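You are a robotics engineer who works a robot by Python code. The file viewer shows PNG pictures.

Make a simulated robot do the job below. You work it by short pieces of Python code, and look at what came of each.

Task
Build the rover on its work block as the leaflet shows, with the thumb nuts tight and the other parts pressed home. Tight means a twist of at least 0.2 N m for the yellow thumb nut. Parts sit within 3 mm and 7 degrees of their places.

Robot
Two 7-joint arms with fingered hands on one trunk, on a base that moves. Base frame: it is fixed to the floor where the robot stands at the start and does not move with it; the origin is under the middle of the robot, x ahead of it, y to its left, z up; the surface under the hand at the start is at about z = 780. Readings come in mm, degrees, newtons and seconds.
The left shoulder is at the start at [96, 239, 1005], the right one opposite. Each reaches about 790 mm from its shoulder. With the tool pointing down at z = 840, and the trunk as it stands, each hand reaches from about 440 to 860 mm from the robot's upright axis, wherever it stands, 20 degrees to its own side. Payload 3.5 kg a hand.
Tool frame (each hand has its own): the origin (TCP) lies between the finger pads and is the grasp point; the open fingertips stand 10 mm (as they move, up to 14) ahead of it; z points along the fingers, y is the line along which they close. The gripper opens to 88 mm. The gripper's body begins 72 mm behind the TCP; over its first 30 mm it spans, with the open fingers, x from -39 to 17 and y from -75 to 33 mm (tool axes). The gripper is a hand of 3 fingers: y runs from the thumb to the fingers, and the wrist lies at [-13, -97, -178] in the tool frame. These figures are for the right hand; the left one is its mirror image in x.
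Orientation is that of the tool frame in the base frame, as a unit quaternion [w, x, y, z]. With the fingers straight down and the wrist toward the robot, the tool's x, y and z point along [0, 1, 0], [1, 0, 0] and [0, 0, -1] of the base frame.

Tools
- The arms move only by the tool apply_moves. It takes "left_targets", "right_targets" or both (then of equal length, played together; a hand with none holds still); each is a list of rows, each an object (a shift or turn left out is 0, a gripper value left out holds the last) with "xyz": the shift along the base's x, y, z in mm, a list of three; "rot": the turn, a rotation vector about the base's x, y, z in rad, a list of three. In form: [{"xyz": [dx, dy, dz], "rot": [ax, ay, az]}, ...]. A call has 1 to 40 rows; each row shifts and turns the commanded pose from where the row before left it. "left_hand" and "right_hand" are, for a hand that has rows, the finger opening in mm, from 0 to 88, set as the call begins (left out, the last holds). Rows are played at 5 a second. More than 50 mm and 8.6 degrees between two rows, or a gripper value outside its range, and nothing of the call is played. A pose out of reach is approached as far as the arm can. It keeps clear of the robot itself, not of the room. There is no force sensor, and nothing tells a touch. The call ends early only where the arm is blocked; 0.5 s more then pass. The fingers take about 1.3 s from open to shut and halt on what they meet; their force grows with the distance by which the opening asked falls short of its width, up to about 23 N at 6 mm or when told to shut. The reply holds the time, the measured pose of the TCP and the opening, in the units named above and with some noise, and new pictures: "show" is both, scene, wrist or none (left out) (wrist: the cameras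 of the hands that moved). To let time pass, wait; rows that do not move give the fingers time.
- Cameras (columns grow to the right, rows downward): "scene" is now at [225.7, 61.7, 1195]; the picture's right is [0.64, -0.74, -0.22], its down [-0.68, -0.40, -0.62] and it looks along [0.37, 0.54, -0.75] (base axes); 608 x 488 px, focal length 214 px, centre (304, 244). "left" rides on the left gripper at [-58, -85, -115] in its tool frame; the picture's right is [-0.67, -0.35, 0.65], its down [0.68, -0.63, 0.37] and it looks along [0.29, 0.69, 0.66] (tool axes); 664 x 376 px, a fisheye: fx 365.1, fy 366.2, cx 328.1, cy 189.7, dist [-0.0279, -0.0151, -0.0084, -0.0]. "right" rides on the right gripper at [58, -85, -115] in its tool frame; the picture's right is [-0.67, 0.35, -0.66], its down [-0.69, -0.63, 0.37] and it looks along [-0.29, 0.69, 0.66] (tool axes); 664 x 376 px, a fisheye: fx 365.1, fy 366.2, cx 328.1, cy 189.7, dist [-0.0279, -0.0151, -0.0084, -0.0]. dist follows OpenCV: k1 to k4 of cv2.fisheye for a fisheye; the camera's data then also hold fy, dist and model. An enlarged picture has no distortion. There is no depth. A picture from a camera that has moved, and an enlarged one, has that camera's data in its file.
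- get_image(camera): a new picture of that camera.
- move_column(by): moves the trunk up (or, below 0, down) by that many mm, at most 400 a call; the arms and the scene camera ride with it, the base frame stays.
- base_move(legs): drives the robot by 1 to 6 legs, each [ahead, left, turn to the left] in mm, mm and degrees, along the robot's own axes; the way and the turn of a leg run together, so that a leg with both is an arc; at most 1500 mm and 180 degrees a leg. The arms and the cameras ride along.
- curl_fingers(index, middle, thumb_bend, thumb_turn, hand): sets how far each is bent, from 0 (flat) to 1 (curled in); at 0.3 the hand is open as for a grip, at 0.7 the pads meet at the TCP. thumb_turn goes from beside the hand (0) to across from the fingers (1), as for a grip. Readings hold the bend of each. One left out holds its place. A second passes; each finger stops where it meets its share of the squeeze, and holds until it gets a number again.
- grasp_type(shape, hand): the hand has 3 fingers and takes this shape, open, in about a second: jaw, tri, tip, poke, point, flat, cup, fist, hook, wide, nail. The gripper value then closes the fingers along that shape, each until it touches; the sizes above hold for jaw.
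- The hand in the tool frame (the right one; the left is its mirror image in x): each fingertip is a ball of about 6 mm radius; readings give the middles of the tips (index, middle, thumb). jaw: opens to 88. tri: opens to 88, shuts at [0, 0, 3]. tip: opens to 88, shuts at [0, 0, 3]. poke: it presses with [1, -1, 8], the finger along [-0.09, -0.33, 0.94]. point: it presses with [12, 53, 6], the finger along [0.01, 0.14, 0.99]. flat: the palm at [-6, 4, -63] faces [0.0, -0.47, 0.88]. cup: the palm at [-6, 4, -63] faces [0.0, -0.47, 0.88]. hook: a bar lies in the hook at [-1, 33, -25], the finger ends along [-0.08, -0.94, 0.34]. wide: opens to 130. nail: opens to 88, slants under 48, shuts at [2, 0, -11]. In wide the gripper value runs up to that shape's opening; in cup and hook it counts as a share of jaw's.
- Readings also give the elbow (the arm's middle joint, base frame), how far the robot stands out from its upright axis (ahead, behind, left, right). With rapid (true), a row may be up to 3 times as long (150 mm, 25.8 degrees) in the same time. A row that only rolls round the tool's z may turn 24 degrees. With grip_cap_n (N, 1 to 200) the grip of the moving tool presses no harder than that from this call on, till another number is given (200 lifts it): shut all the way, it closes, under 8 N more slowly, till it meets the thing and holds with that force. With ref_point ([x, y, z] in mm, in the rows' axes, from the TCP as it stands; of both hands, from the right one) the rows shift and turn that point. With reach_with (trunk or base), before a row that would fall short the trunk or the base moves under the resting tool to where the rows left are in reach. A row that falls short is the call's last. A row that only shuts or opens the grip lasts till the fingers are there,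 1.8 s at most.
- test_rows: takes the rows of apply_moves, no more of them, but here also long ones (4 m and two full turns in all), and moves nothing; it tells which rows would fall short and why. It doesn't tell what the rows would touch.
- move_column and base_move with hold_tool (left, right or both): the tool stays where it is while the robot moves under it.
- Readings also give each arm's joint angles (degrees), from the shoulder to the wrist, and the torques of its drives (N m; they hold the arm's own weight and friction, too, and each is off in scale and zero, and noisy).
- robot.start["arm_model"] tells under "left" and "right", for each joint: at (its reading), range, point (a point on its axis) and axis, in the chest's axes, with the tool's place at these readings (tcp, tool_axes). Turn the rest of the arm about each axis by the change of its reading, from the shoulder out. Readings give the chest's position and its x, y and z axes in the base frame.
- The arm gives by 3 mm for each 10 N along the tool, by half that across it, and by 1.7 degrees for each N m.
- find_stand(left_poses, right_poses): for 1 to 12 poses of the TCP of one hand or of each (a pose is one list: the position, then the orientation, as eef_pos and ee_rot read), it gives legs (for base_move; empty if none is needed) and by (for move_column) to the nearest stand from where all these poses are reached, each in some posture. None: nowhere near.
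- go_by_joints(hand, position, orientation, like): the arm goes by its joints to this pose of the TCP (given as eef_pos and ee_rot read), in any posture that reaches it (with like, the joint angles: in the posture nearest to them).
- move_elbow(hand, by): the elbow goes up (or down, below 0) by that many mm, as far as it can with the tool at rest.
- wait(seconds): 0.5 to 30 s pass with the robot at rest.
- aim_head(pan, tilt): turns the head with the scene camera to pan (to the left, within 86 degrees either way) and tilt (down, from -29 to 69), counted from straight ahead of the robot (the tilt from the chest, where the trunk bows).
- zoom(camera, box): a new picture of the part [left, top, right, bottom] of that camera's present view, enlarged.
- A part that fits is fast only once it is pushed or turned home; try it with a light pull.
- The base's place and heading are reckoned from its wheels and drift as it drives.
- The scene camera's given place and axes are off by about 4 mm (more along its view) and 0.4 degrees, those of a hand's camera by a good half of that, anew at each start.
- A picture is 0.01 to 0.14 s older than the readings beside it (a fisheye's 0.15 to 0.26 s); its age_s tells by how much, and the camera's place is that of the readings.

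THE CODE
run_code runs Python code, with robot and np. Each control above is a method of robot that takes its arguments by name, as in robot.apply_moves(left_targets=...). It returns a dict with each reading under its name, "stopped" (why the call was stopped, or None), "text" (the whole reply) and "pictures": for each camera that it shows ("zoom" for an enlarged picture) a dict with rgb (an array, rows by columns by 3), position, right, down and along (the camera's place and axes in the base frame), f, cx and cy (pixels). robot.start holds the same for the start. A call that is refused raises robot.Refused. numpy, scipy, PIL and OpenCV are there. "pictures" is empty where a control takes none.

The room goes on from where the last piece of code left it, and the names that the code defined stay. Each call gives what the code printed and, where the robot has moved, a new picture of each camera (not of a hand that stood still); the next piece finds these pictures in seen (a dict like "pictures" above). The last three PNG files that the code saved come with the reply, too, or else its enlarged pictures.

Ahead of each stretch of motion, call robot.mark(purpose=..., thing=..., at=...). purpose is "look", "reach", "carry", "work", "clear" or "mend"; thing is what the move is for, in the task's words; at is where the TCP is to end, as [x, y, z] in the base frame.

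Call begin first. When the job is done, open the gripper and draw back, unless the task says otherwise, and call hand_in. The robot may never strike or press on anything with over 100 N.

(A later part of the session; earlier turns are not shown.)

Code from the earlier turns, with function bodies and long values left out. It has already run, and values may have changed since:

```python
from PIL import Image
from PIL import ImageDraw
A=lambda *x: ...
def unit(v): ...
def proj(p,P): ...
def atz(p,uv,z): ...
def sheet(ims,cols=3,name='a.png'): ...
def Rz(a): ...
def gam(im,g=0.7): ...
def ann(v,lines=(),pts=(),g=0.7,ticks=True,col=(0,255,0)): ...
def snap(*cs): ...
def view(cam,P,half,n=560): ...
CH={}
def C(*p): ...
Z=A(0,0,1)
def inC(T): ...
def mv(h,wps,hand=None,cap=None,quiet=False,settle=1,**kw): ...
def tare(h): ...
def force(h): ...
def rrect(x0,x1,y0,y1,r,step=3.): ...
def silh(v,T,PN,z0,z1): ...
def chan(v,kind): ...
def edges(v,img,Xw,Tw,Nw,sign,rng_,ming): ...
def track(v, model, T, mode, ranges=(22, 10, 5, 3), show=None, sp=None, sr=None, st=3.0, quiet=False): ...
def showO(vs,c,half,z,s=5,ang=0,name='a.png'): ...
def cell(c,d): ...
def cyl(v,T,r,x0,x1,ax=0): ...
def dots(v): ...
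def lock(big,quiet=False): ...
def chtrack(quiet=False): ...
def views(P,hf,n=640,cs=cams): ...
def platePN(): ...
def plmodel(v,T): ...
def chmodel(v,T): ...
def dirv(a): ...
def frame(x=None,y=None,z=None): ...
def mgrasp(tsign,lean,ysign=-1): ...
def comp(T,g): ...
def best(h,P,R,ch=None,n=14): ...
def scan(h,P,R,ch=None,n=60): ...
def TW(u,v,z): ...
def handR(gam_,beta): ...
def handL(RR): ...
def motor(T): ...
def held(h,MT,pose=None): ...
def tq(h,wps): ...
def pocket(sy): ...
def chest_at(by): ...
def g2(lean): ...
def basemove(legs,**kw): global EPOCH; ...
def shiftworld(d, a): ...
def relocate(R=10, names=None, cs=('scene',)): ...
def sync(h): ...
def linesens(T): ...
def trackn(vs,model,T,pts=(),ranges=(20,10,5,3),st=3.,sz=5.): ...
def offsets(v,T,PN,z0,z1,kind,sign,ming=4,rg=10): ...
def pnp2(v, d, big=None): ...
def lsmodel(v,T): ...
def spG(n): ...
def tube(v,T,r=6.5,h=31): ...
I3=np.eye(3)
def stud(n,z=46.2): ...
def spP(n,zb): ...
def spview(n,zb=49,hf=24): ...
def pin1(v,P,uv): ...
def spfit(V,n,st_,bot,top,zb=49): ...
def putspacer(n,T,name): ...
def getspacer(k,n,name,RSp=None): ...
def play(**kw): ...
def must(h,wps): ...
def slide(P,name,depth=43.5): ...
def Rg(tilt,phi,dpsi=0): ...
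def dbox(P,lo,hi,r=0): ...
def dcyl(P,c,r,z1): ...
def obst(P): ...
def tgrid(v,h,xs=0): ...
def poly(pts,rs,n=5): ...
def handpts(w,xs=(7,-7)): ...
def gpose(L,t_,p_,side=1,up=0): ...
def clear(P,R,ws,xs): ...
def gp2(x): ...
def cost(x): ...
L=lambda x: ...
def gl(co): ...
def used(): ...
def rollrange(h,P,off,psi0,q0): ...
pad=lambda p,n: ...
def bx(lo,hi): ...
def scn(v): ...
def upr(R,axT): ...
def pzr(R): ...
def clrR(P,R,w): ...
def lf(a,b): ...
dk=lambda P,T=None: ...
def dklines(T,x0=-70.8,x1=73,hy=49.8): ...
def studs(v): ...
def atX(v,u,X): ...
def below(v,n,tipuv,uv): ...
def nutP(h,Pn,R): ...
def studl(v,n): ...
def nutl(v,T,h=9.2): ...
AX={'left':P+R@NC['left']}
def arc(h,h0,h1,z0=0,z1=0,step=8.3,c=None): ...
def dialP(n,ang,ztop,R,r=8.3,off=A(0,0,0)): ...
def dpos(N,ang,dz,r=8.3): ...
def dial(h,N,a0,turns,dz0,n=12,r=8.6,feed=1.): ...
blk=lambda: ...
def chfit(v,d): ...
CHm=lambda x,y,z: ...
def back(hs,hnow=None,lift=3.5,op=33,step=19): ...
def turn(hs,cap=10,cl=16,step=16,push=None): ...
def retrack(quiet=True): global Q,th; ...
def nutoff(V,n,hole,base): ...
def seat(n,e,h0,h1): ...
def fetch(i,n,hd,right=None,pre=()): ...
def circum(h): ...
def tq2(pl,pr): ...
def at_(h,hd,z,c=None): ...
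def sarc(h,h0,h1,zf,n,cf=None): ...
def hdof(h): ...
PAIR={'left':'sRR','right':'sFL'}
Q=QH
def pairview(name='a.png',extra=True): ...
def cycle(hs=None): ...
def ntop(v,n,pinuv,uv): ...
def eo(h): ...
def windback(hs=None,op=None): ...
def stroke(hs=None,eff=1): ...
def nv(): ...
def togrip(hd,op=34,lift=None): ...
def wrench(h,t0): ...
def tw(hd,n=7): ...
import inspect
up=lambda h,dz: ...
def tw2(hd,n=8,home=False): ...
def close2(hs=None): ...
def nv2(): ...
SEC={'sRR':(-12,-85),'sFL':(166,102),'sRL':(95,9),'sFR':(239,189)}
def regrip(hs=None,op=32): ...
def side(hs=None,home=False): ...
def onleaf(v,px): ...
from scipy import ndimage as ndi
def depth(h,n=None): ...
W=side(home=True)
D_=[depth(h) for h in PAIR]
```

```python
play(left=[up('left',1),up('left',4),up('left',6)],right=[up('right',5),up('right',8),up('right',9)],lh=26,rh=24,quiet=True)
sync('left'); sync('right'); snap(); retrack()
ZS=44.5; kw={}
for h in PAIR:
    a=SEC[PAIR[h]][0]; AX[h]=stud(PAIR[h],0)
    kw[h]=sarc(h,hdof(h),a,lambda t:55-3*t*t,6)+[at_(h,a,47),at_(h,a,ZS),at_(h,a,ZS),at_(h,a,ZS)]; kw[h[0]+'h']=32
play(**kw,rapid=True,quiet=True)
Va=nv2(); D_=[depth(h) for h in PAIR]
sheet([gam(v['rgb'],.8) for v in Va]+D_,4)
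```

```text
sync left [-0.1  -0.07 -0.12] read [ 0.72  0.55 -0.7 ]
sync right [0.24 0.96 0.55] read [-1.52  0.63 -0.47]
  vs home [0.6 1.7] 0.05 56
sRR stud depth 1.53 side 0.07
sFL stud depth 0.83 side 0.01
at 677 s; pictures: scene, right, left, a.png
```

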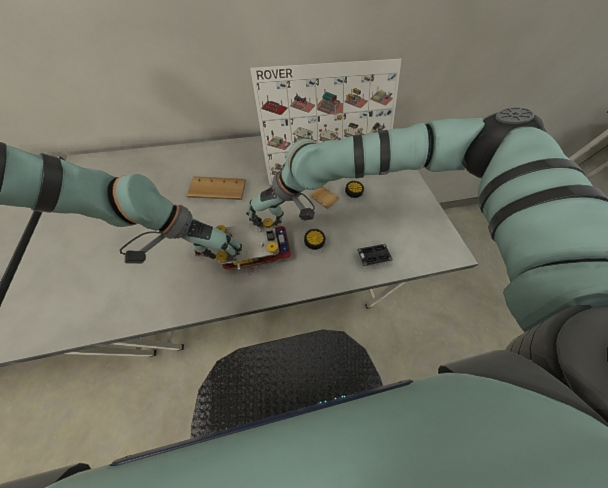

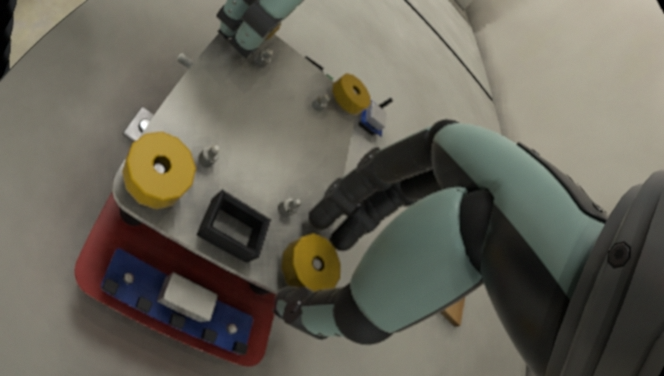

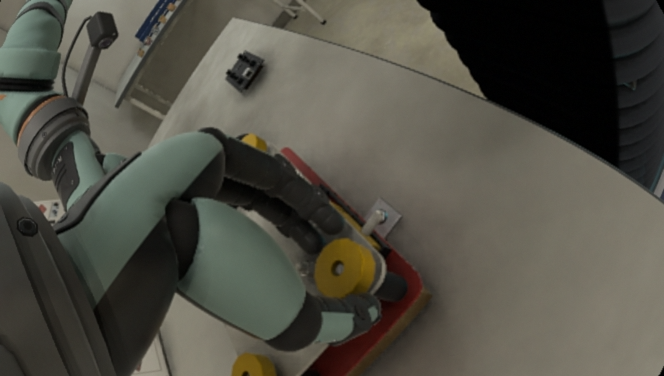

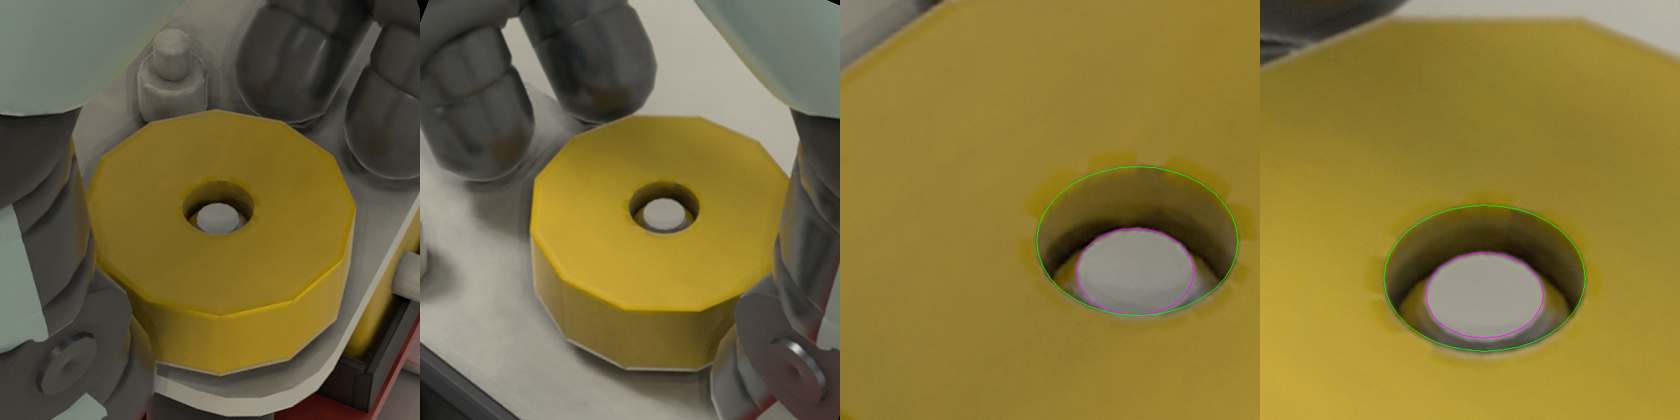

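```python
close2(); Va=nv2()
tw2({'left':-50,'right':136},n=5,home=True); Vb=nv2(); retrack()
D_=[depth(h) for h in PAIR]
sheet([gam(v['rgb'],.8) for v in Va]+D_[:1]+[gam(v['rgb'],.8) for v in Vb]+D_[1:],3)
```

```text
left [[-4.9, 16.2, 3.3], [10.0, 13.1, 2.5], [0.0, -15.0, 2.9]] [0.13, -0.2, 0.01]
right [[7.1, 10.8, 2.9], [-9.0, 14.0, 3.6], [-0.5, -16.0, 1.9]] [0.15, 0.53, 0.09]
left (array([-4.5 , -3.41,  2.15,  0.  ]), np.float64(0.07)) [[-4.1, 16.4, 3.2], [10.0, 13.1, 2.5], [0.0, -15.0, 2.9]] [-0.19  0.17 -0.09] [0.09, 0.76, 0.15]
right (array([ 2.48,  3.52, -2.54,  0.06]), np.float64(0.08)) [[4.6, 11.8, 2.4], [-10.0, 13.6, 3.2], [0.5, -15.4, 1.5]] [0.43 0.38 0.06] [-0.36, -0.42, -0.14]
  vs home [0.6 0.4] 0.42 37
sRR stud depth 1.49 side 0.04
sFL stud depth 0.68 side -0.01
at 680 s; pictures: scene, right, left, a.png
```

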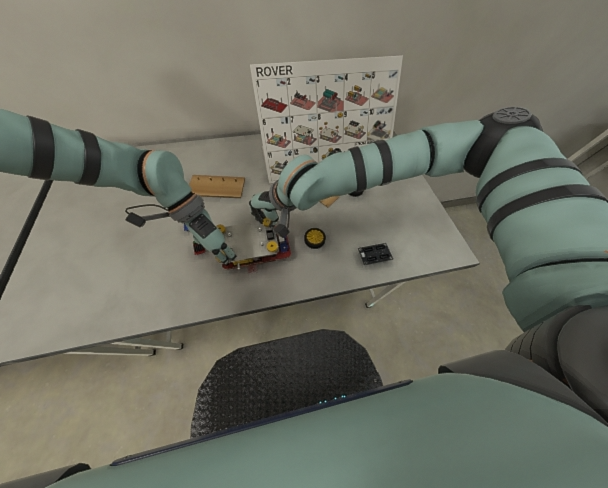

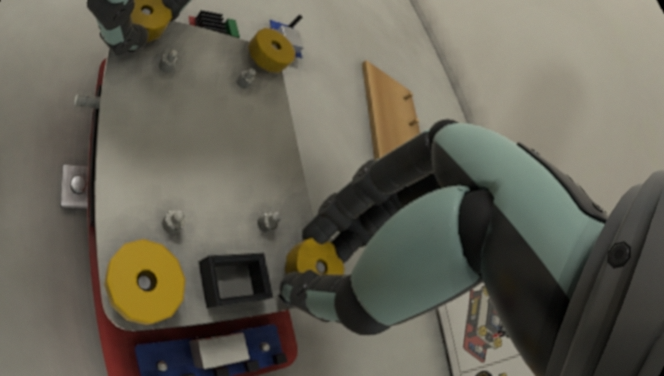

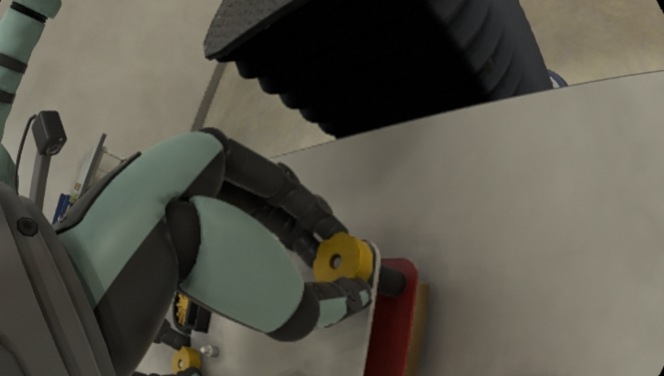

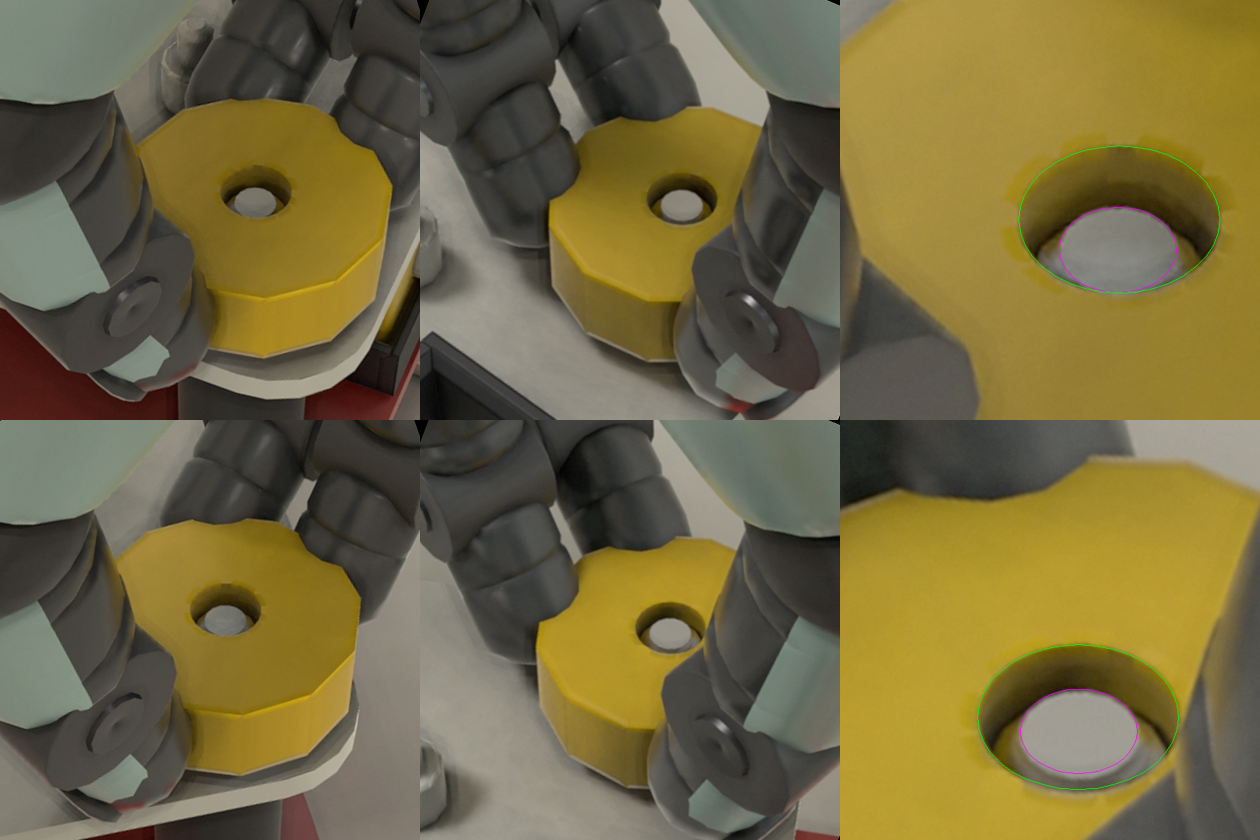

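```python
tw2({'left':-85,'right':104},n=5,home=True); Vc=nv2(); retrack()
D_=[depth(h) for h in PAIR]
sheet([gam(v['rgb'],.8) for v in Vb]+D_[:1]+[gam(v['rgb'],.8) for v in Vc]+D_[1:],3)
```

```text
left (array([-5.46, -1.99,  5.15, -0.02]), np.float64(0.07)) [[-3.9, 14.5, 3.1], [10.5, 11.9, 2.0], [1.1, -15.0, 2.6]] [0.   0.   0.29] [0.14, 0.98, 0.12]
right (array([ 3.54,  4.23, -3.22, -0.01]), np.float64(0.08)) [[4.6, 11.4, 2.8], [-10.0, 13.6, 3.2], [-0.3, -15.7, 1.5]] [ 0.31  0.1  -0.34] [-0.55, -0.82, -0.12]
  vs home [0.5 1.1] -1.15 55
sRR stud depth 1.35 side 0.02
sFL stud depth 0.65 side 0.02
at 682 s; pictures: scene, right, left, a.png
```

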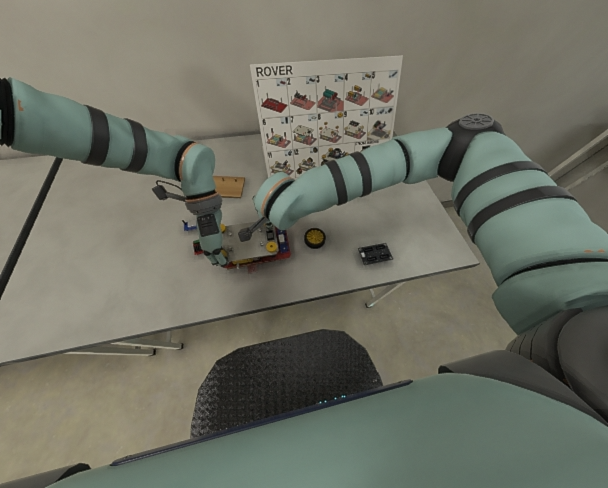

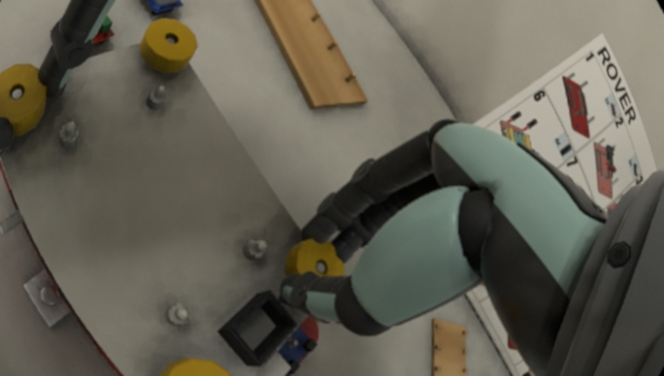

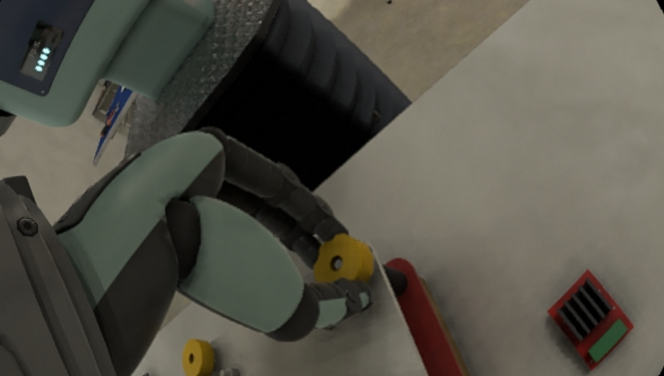

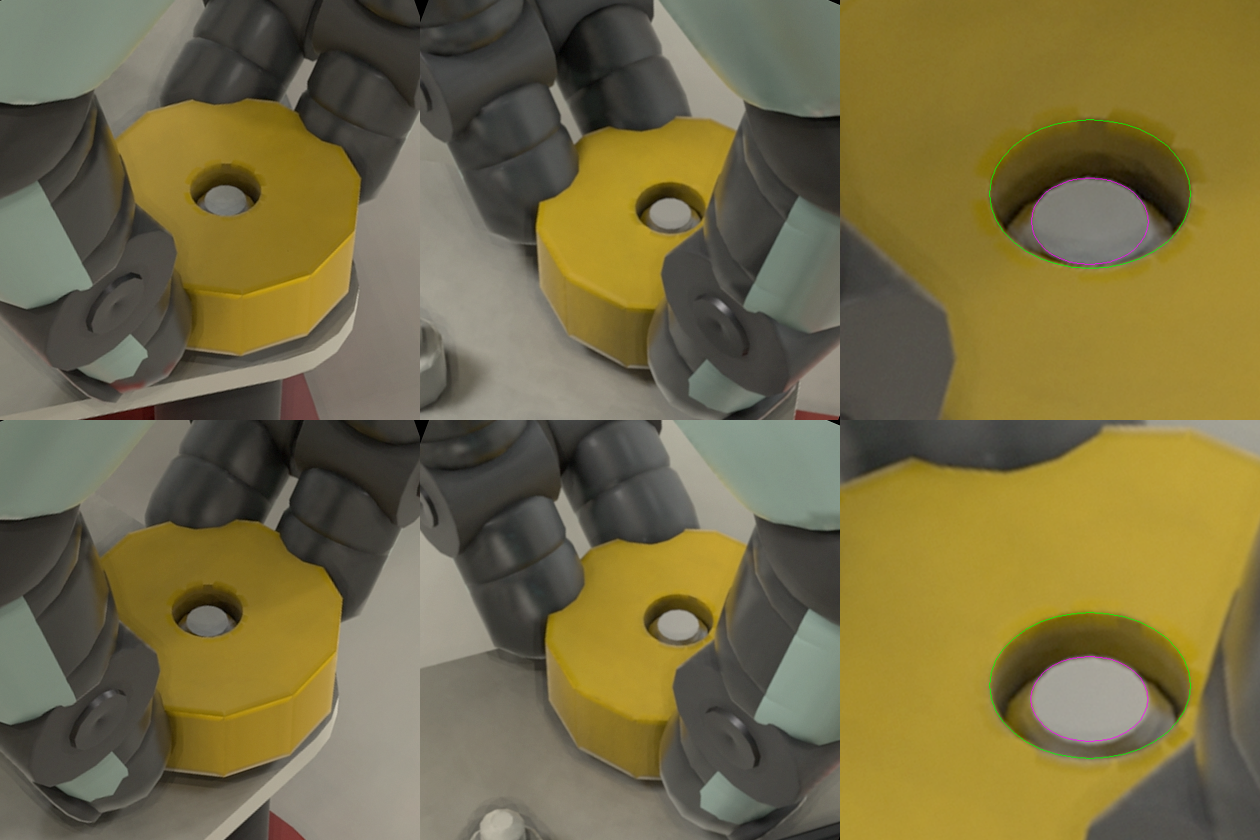

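```python
ZS=45; SEC['sFL']=(166,100)
def regrip(hs=None,op=32):
    hs=hs or list(PAIR); kw={}
    for h in hs: kw[h]=[up(h,1),up(h,5)]; kw[h[0]+'h']=26
    play(**kw,quiet=True); kw={}
    for h in hs:
        a=SEC[PAIR[h]][0]; AX[h]=stud(PAIR[h],0); h0=hdof(h)
        kw[h]=sarc(h,h0,a,lambda t:ZS+5+4*np.sin(np.pi*min(1,t*1.2+.1))-2*t*t,6)+[at_(h,a,ZS),at_(h,a,ZS)]; kw[h[0]+'h']=op
    play(**kw,rapid=True,quiet=True)
def showW(W):
    D_=[depth(h) for h in PAIR]; sheet([gam(v['rgb'],.8) for v in W[:2]]+D_[:1]+[gam(v['rgb'],.8) for v in W[2:]]+D_[1:],3)
showW(side(home=True))
```

```text
left [[-3.3, 14.7, 1.5], [9.2, 15.1, 1.8], [0.6, -15.5, 1.3]] [0.19, -0.09, 0.03]
right [[3.8, 12.3, 2.9], [-9.3, 13.6, 3.3], [1.2, -15.9, 1.3]] [0.24, 0.57, 0.04]
left (array([-1.45,  0.93,  5.15,  0.12]), np.float64(0.07)) [[-4.7, 14.1, 1.4], [10.8, 15.0, 2.0], [0.1, -14.1, 2.6]] [-0.1   0.06  0.03] [0.52, 0.18, 0.0]
right (array([-1.33,  2.32, -2.18,  0.01]), np.float64(0.08)) [[3.7, 11.4, 1.5], [-10.0, 13.8, 3.0], [-0.6, -16.5, 2.2]] [0.21 0.14 0.22] [-0.4, 0.19, 0.01]
  vs home [2.5 1.3] -1.11 51
sRR stud depth 1.18 side 0.25
sFL stud depth 0.55 side -0.01
at 688 s; pictures: scene, right, a.png
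```

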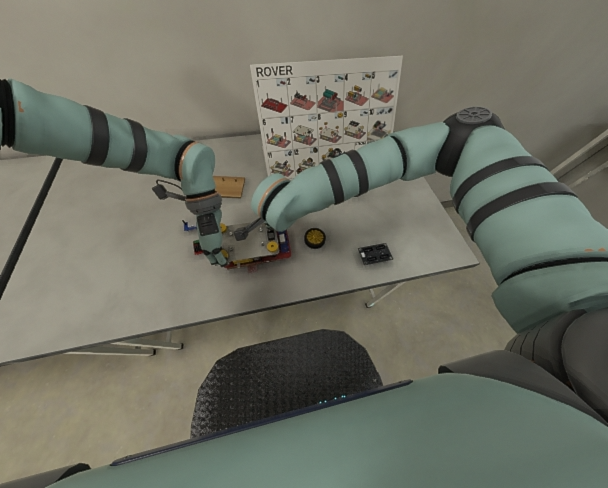

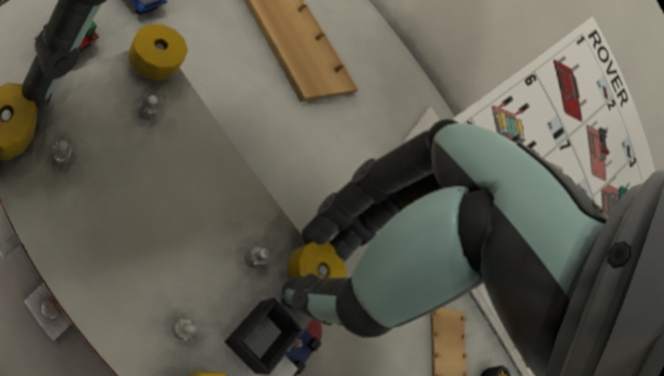

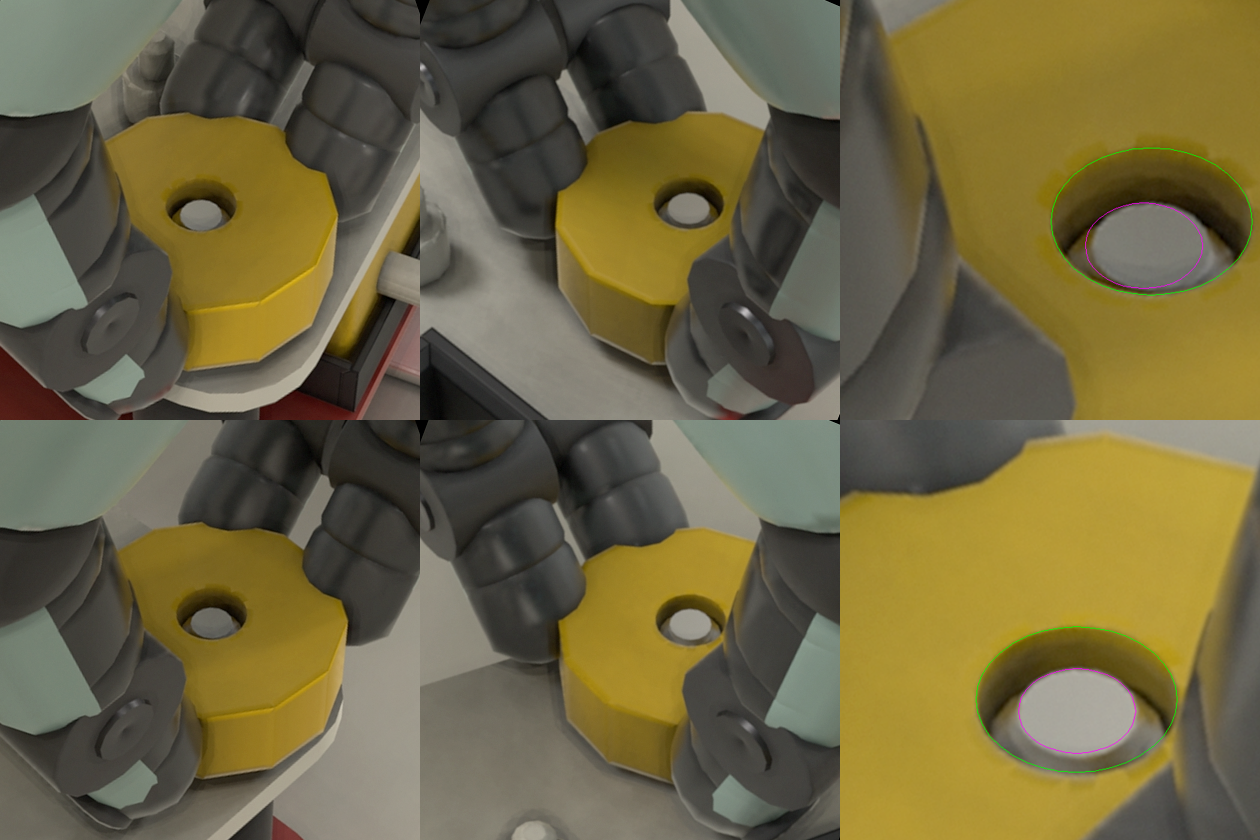

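```python
SEC['sFL']=(166,121); ZS=44.5
showW(side(home=True))
```

```text
left [[-4.8, 16.0, 2.9], [10.3, 13.4, 1.3], [0.0, -13.6, 2.4]] [0.17, -0.34, -0.01]
right [[5.3, 13.6, 1.6], [-8.2, 15.8, 3.1], [-1.5, -15.1, 3.1]] [0.44, 0.87, 0.08]
left (array([-7.29, -2.34,  3.46,  0.06]), np.float64(0.07)) [[-4.6, 15.7, 3.2], [10.0, 14.1, 1.5], [1.7, -14.3, 2.5]] [ 0.22  0.13 -0.07] [-0.09, 0.61, 0.13]
right (array([ 1.74,  5.97, -3.04, -0.16]), np.float64(0.08)) [[5.1, 13.7, 3.5], [-9.6, 15.4, 2.9], [-0.1, -13.3, 2.1]] [0.22 0.29 0.07] [-0.7, -0.49, -0.04]
  vs home [-0.6  1. ] 0.42 58
sRR stud depth 1.51 side 0.62
sFL stud depth 0.44 side 0.01
at 695 s; pictures: scene, right, a.png
```

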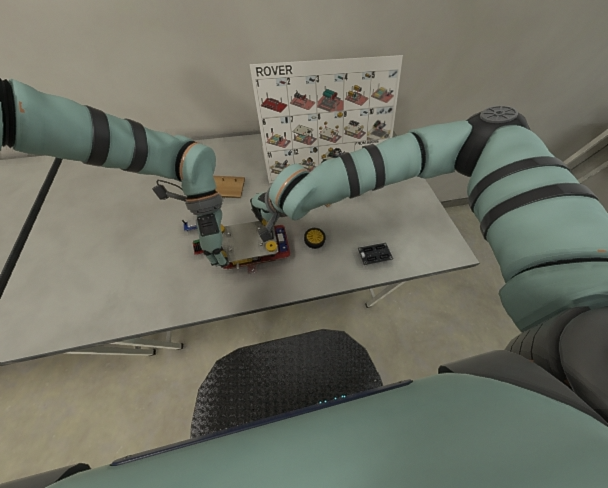

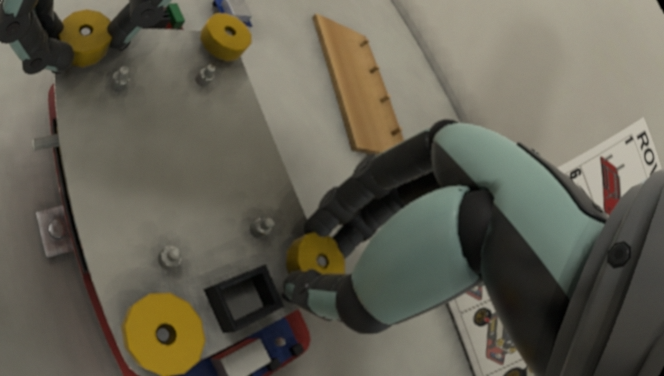

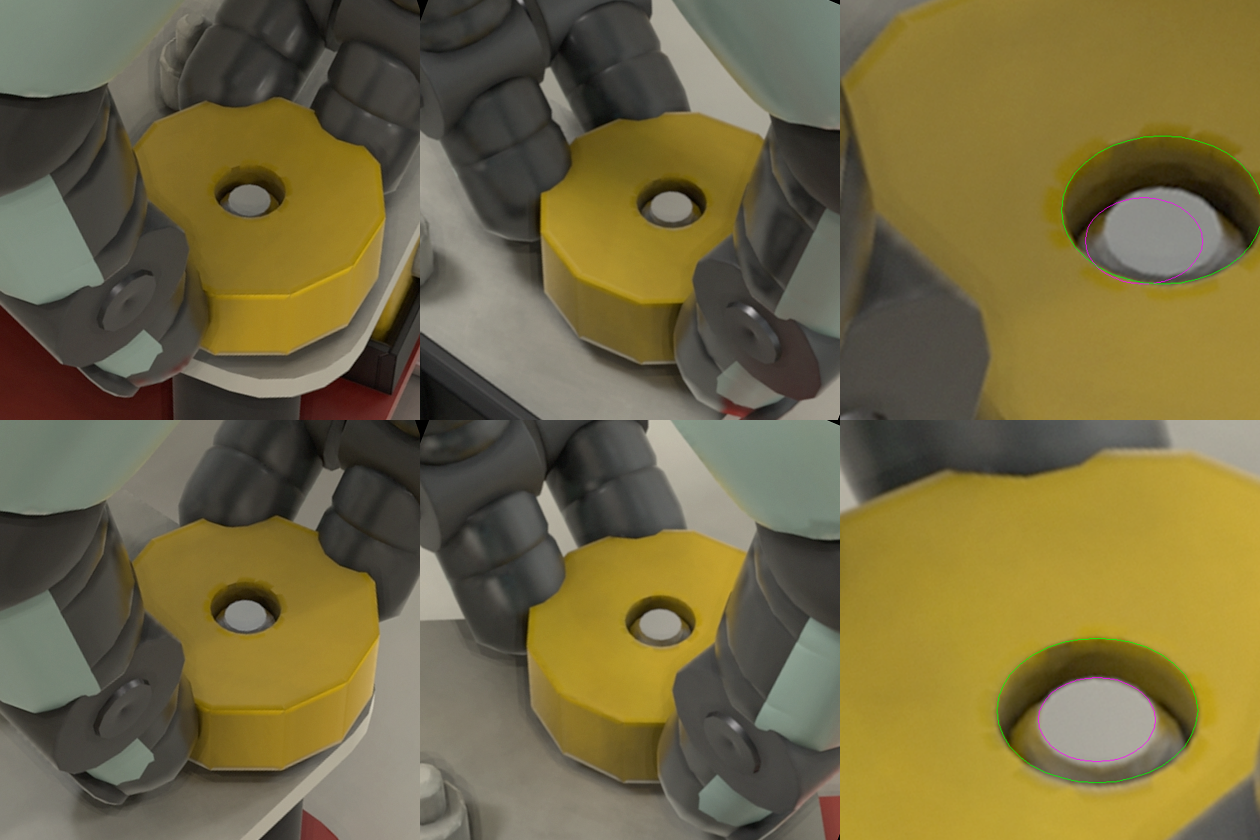

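```python
src=inspect.getsource(depth).replace("A(280,290),30)","A(280,290),45)").replace("stud(n,47.5),7,560","stud(n,47.5),8.75,700").replace("A(280,290)","A(350,360)"); exec(src); DEPTH_SRC=src
SEC['sFL']=(166,100); SEC['sRR']=(-12,-86)
tw2({'right':100},n=4)
showW(side(home=True))
```

```text
right (array([ 5.62,  6.78, -3.12, -0.06]), np.float64(0.08)) [[7.3, 14.2, 2.2], [-9.7, 14.8, 3.7], [-0.7, -14.0, 2.0]] [0.37 0.18 0.38] [-0.64, -1.17, -0.15]
left [[-5.2, 14.2, 2.9], [8.7, 12.5, 2.7], [0.6, -16.8, 2.0]] [0.31, 0.06, 0.07]
right [[4.8, 12.3, 3.0], [-9.0, 13.5, 3.0], [0.4, -14.8, 1.8]] [0.18, 0.58, -0.01]
left (array([-2.01,  0.77,  4.67,  0.04]), np.float64(0.07)) [[-4.7, 12.6, 3.8], [9.9, 13.1, 3.4], [0.6, -16.8, 2.0]] [0.16 0.03 0.11] [0.59, 0.58, 0.01]
right (array([-0.2 ,  1.46, -6.66, -0.28]), np.float64(0.08)) [[4.0, 10.9, 2.1], [-8.5, 15.1, 4.0], [-1.3, -13.9, 3.2]] [0.01 0.26 0.22] [0.12, 0.11, 0.09]
  vs home [2.1 2.2] -1.1 49
sRR stud depth 0.8 side 0.01
sFL stud depth 0.34 side -0.02
at 705 s; pictures: scene, right, left, a.png
```

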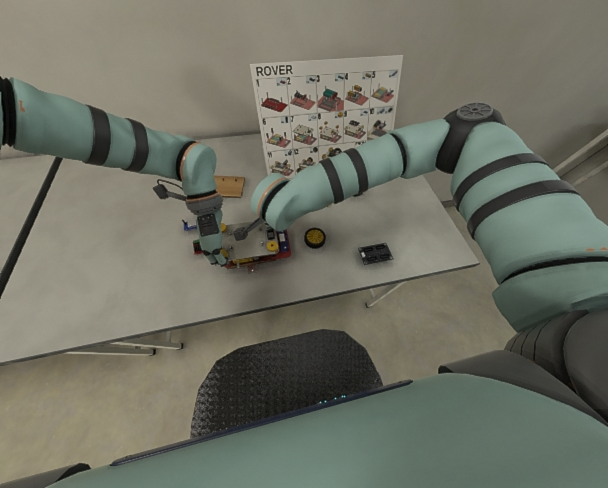

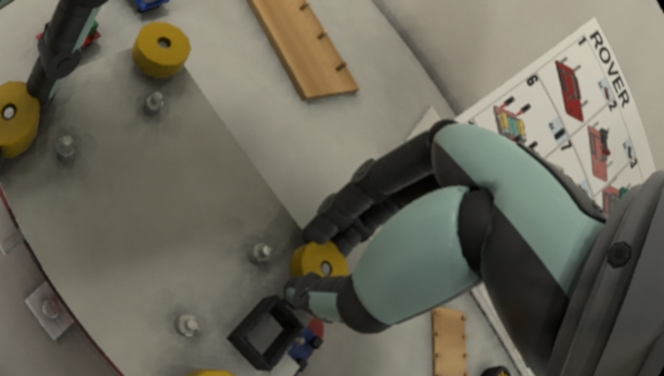

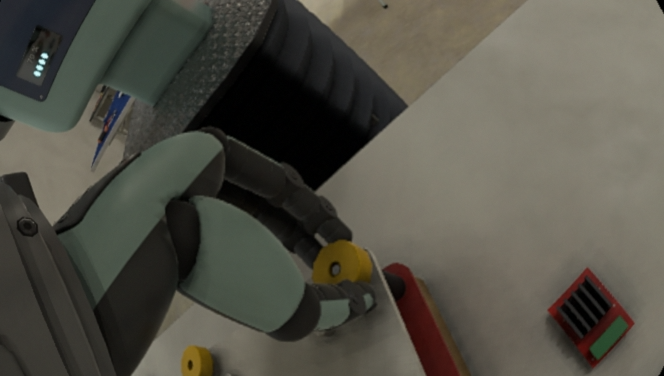

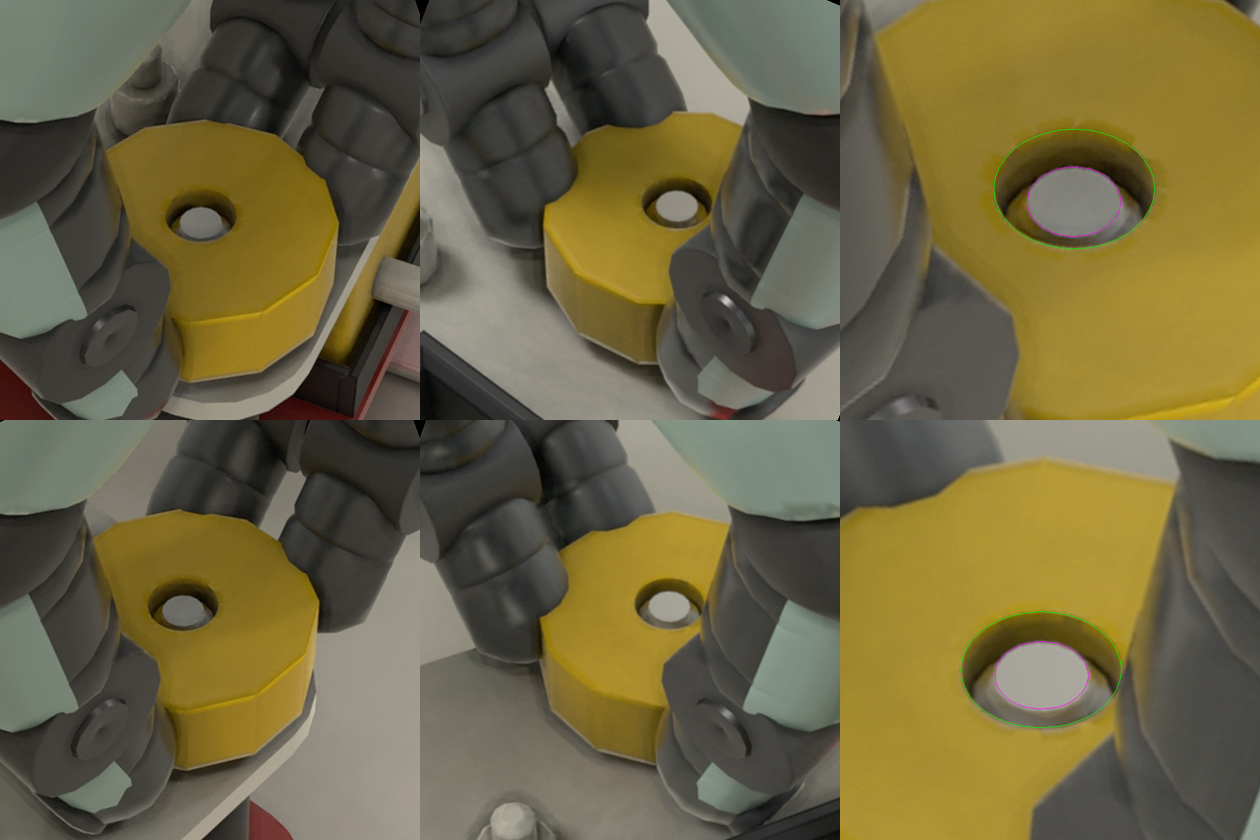

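```python
def nutst(h,n=None,show=False):
    # stud depth and angle of the nut's corners (mod 30, chassis frame)
    n=n or PAIR[h]; P0=stud(n,47); v=view(h,P0,20,1000); s=25.; im=ndi.gaussian_filter(v['rgb'].astype(float),(1.5,1.5,0))
    el=np.arcsin(-unit(P0-v['position'])[2]); k=np.sin(el); up_=proj(v,P0+10*Z)-proj(v,P0); up_/=np.linalg.norm(up_); rt=A(-up_[1],up_[0]); lum=im[...,0]+im[...,1]
    def score(I,c,r,a0,a1):
        a=np.radians(np.linspace(a0,a1,50)); e=np.cos(a)[:,None]*rt+k*np.sin(a)[:,None]*up_
        f=lambda rr:ndi.map_coordinates(I,(c+e*rr*s).T[::-1],order=1,mode='nearest'); return np.mean(f(r-.12)-f(r+.12))
    def opt(fn,c,R):
        for st in (3,.8,.2):
            G=[c+A(i,j)*st for i in range(-R,R+1) for j in range(-R,R+1)]; c=max(G,key=fn); R=4
        return c
    cs=opt(lambda c:score(im[...,2],c,1.95,0,180),A(500,505),40); ch=opt(lambda c:score(-lum,c,3.35,-20,200),cs+up_*15,12)
    d=(ch-cs)@up_/s/np.cos(el); Pc=atz(v,ch,P0[2]); yel=np.clip((0.85-im[...,2]/(im[...,0]+1))/0.4,0,1)
    dirc=(v['position']-Pc)[:2]; dirc=dirc/np.linalg.norm(dirc); a=np.arange(0,360,1.); e=np.c_[np.cos(np.radians(a+CH['th'])),np.sin(np.radians(a+CH['th'])),0*a]
    w=e[:,:2]@dirc; zz=np.where(w>0,-9.,0)[:,None]*Z; ok=np.abs(w-.05)>.25; best_=(-1,)
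    for R_ in np.arange(12.1,12.9,.1):
      for dz in (-.4,-.2,0,.2,.4):
        for p0 in np.arange(0,30,1.):
            r=R_*np.cos(np.radians(15))/np.cos(np.radians((a-p0)%30-15)); f=lambda dr:ndi.map_coordinates(yel,(proj(v,Pc+e*(r+dr)[:,None]+zz*(1+dz/9))-.5).T[::-1],order=1,mode='nearest')
            sc_=np.sum((f(-.1)-f(.1))[ok])
            if sc_>best_[0]: best_=(sc_,p0,R_,dz)
    print(n,'depth %.2f'%d,'corner %d'%best_[1],'R %.1f'%best_[2],'hand %.0f'%hdof(h),'score %.0f'%best_[0])
    p0=best_[1]; pg=A([Pc+best_[2]*dirv(p0+CH['th']+30*i) for i in range(13)]); return ann(v,[pg,pg-9*Z],g=.8,ticks=False).resize((500,500))
i0=nutst('right'); i1=nutst('left')
print(tq('right',[at_('right',84,ZS)]))
sheet([i0,i1],2)
```

```text
sFL depth 0.30 corner 3 R 12.8 hand 100 score 52
sRR depth 0.80 corner 27 R 12.9 hand -86 score 37
every row is in reach
at 705 s; pictures: scene, a.png
```

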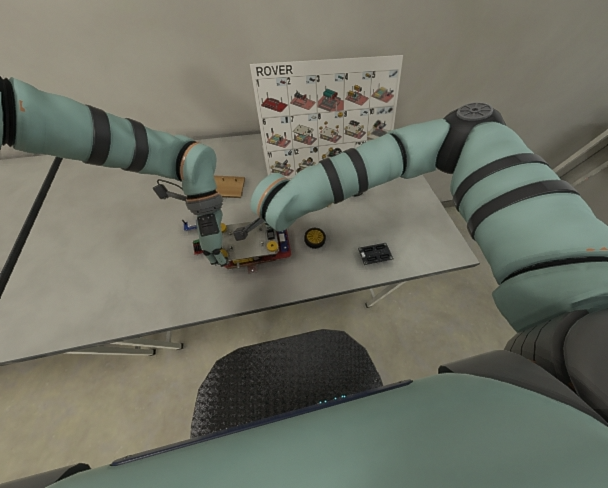

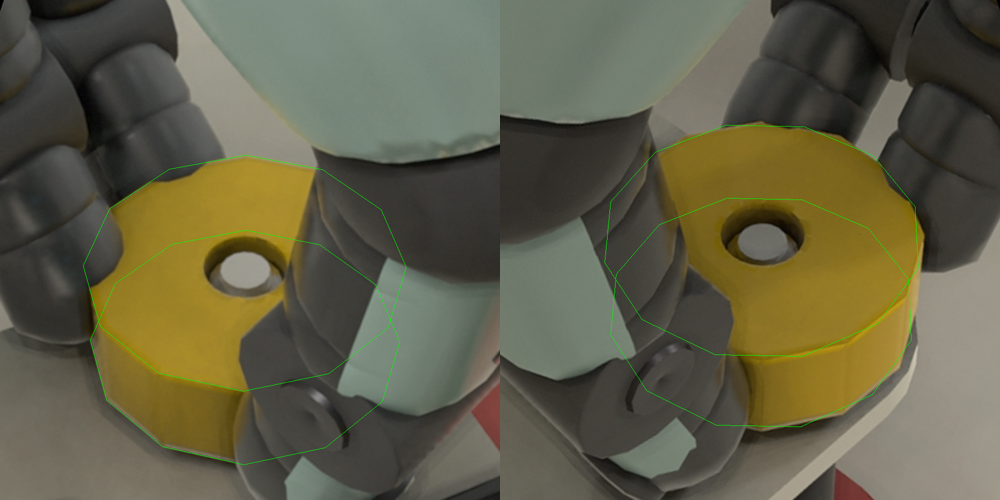

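```python
NUTST_SRC=inspect.getsource(nutst).replace("np.arange(12.1,12.9,.1)","np.arange(12.6,13.35,.1)"); exec(NUTST_SRC)
i0=nutst('right')
tw2({'right':85},n=4); snap(); i1=nutst('right'); i2=nutst('left')
sheet([i0,i1,i2],3)
```

```text
sFL depth 0.30 corner 3 R 12.8 hand 100 score 51
right (array([ 1.48,  0.23, -2.43, -0.1 ]), np.float64(0.08)) [[4.7, 10.8, 3.1], [-9.1, 12.1, 3.3], [1.4, -10.8, 1.9]] [ 0.14  0.18 -0.18] [0.03, -0.28, -0.09]
sFL depth 0.18 corner 12 R 12.9 hand 85 score 3
sRR depth 0.80 corner 11 R 13.1 hand -86 score 66
at 707 s; pictures: scene, right, a.png
```

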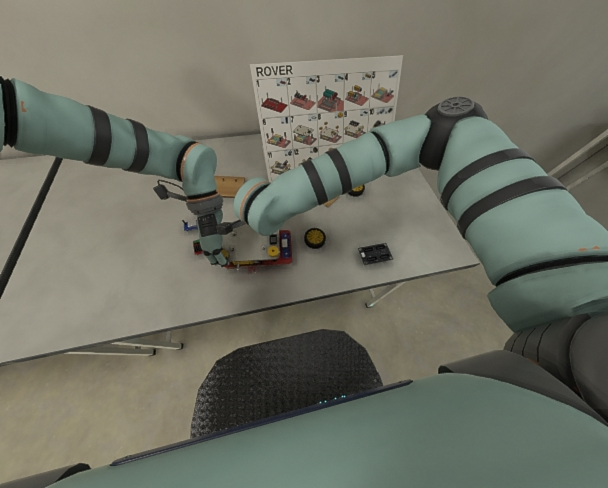

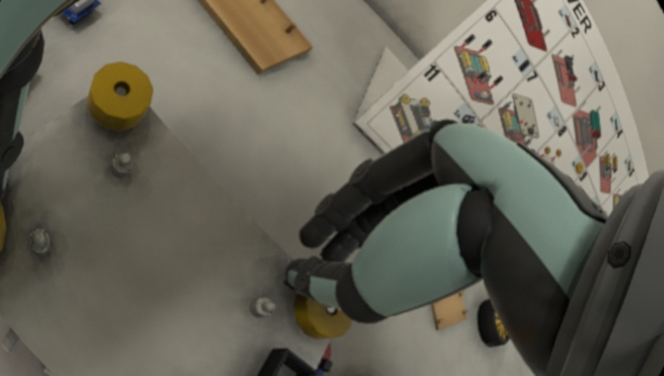

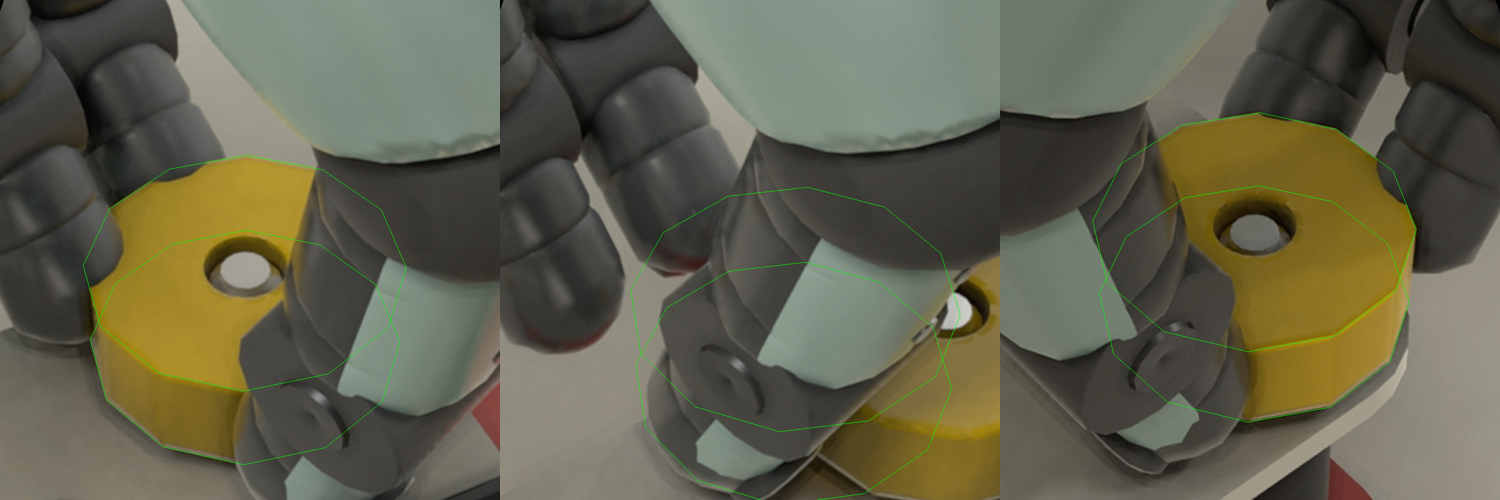

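```python
snap(); CHold=dict(CH)
v=view('scene',C(10,0,25),120,800)
sheet([ann(v,dklines((Q,C(0,0,34.5))),g=.8), ann(view('right',stud('sFL',44),60,800),g=.8)],2)
```

```text
at 707 s; pictures: a.png
```

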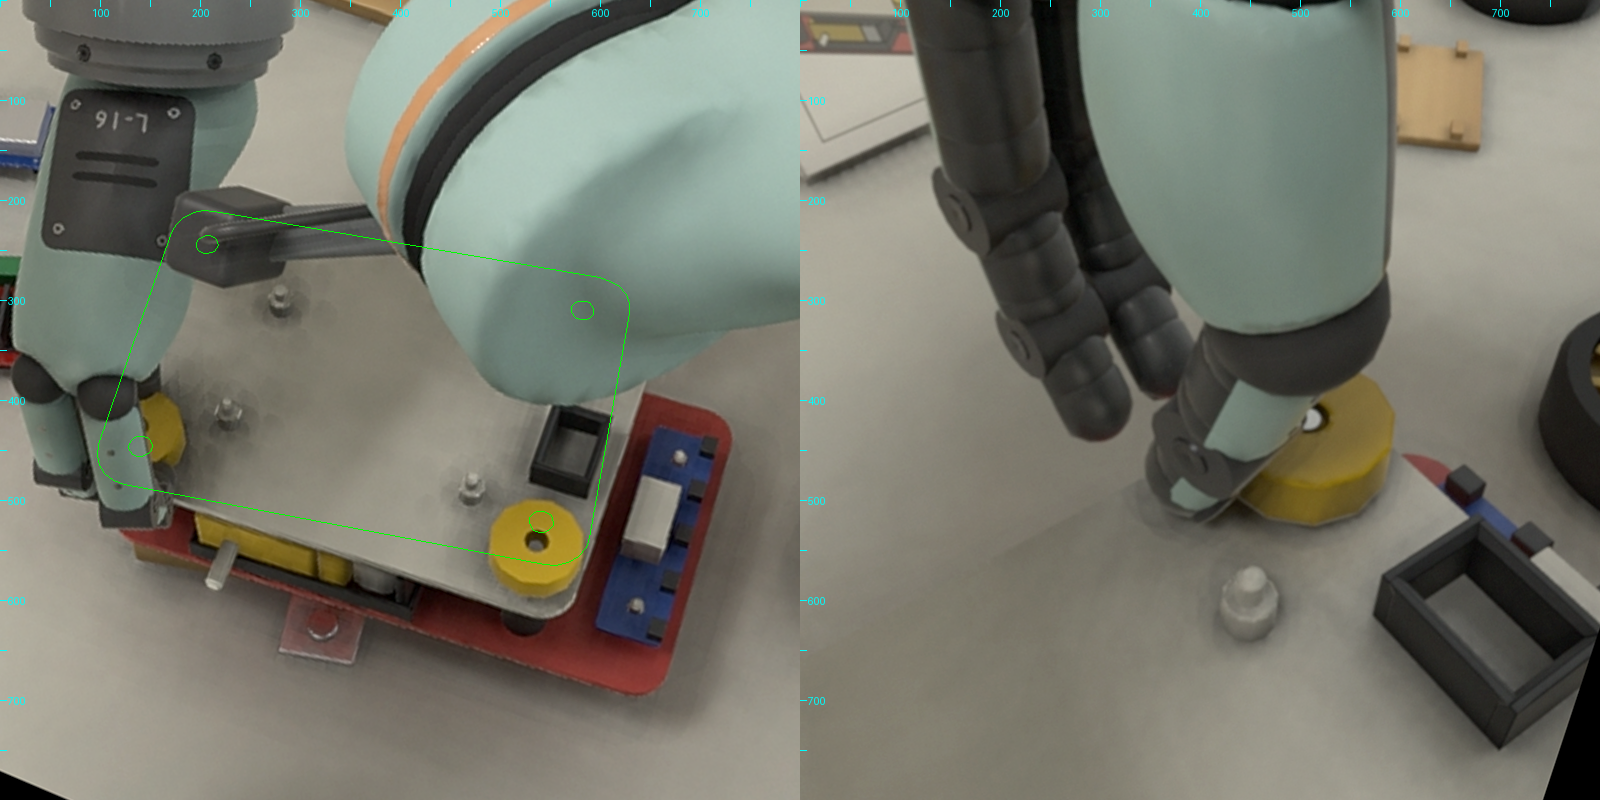

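```python
chfit(v,{(58.7,-36.7,49.6):(537,541),(36.2,-21,44.7):(473,478),(-37.8,-21,44.7):(226,402),(-37.8,21,44.7):(280,290)})
Q=Rz(CH['th']); th=CH['th']; w=retrack()
v=view('scene',C(10,0,25),120,800)
sheet([ann(v,dklines((Q,C(0,0,34.5))),g=.8), ann(view('right',stud('sFL',44),40,800),nutl(None or v,(I3,stud('sFL',46.5))),g=.8)],2)
```

```text
chassis vs home [ 6.47 -4.91 -0.  ] -8.08 px [2.1 0.6 1.8 0.2]
  vs home [ 6.7 -5.2] -7.61 57
at 707 s; pictures: a.png
```

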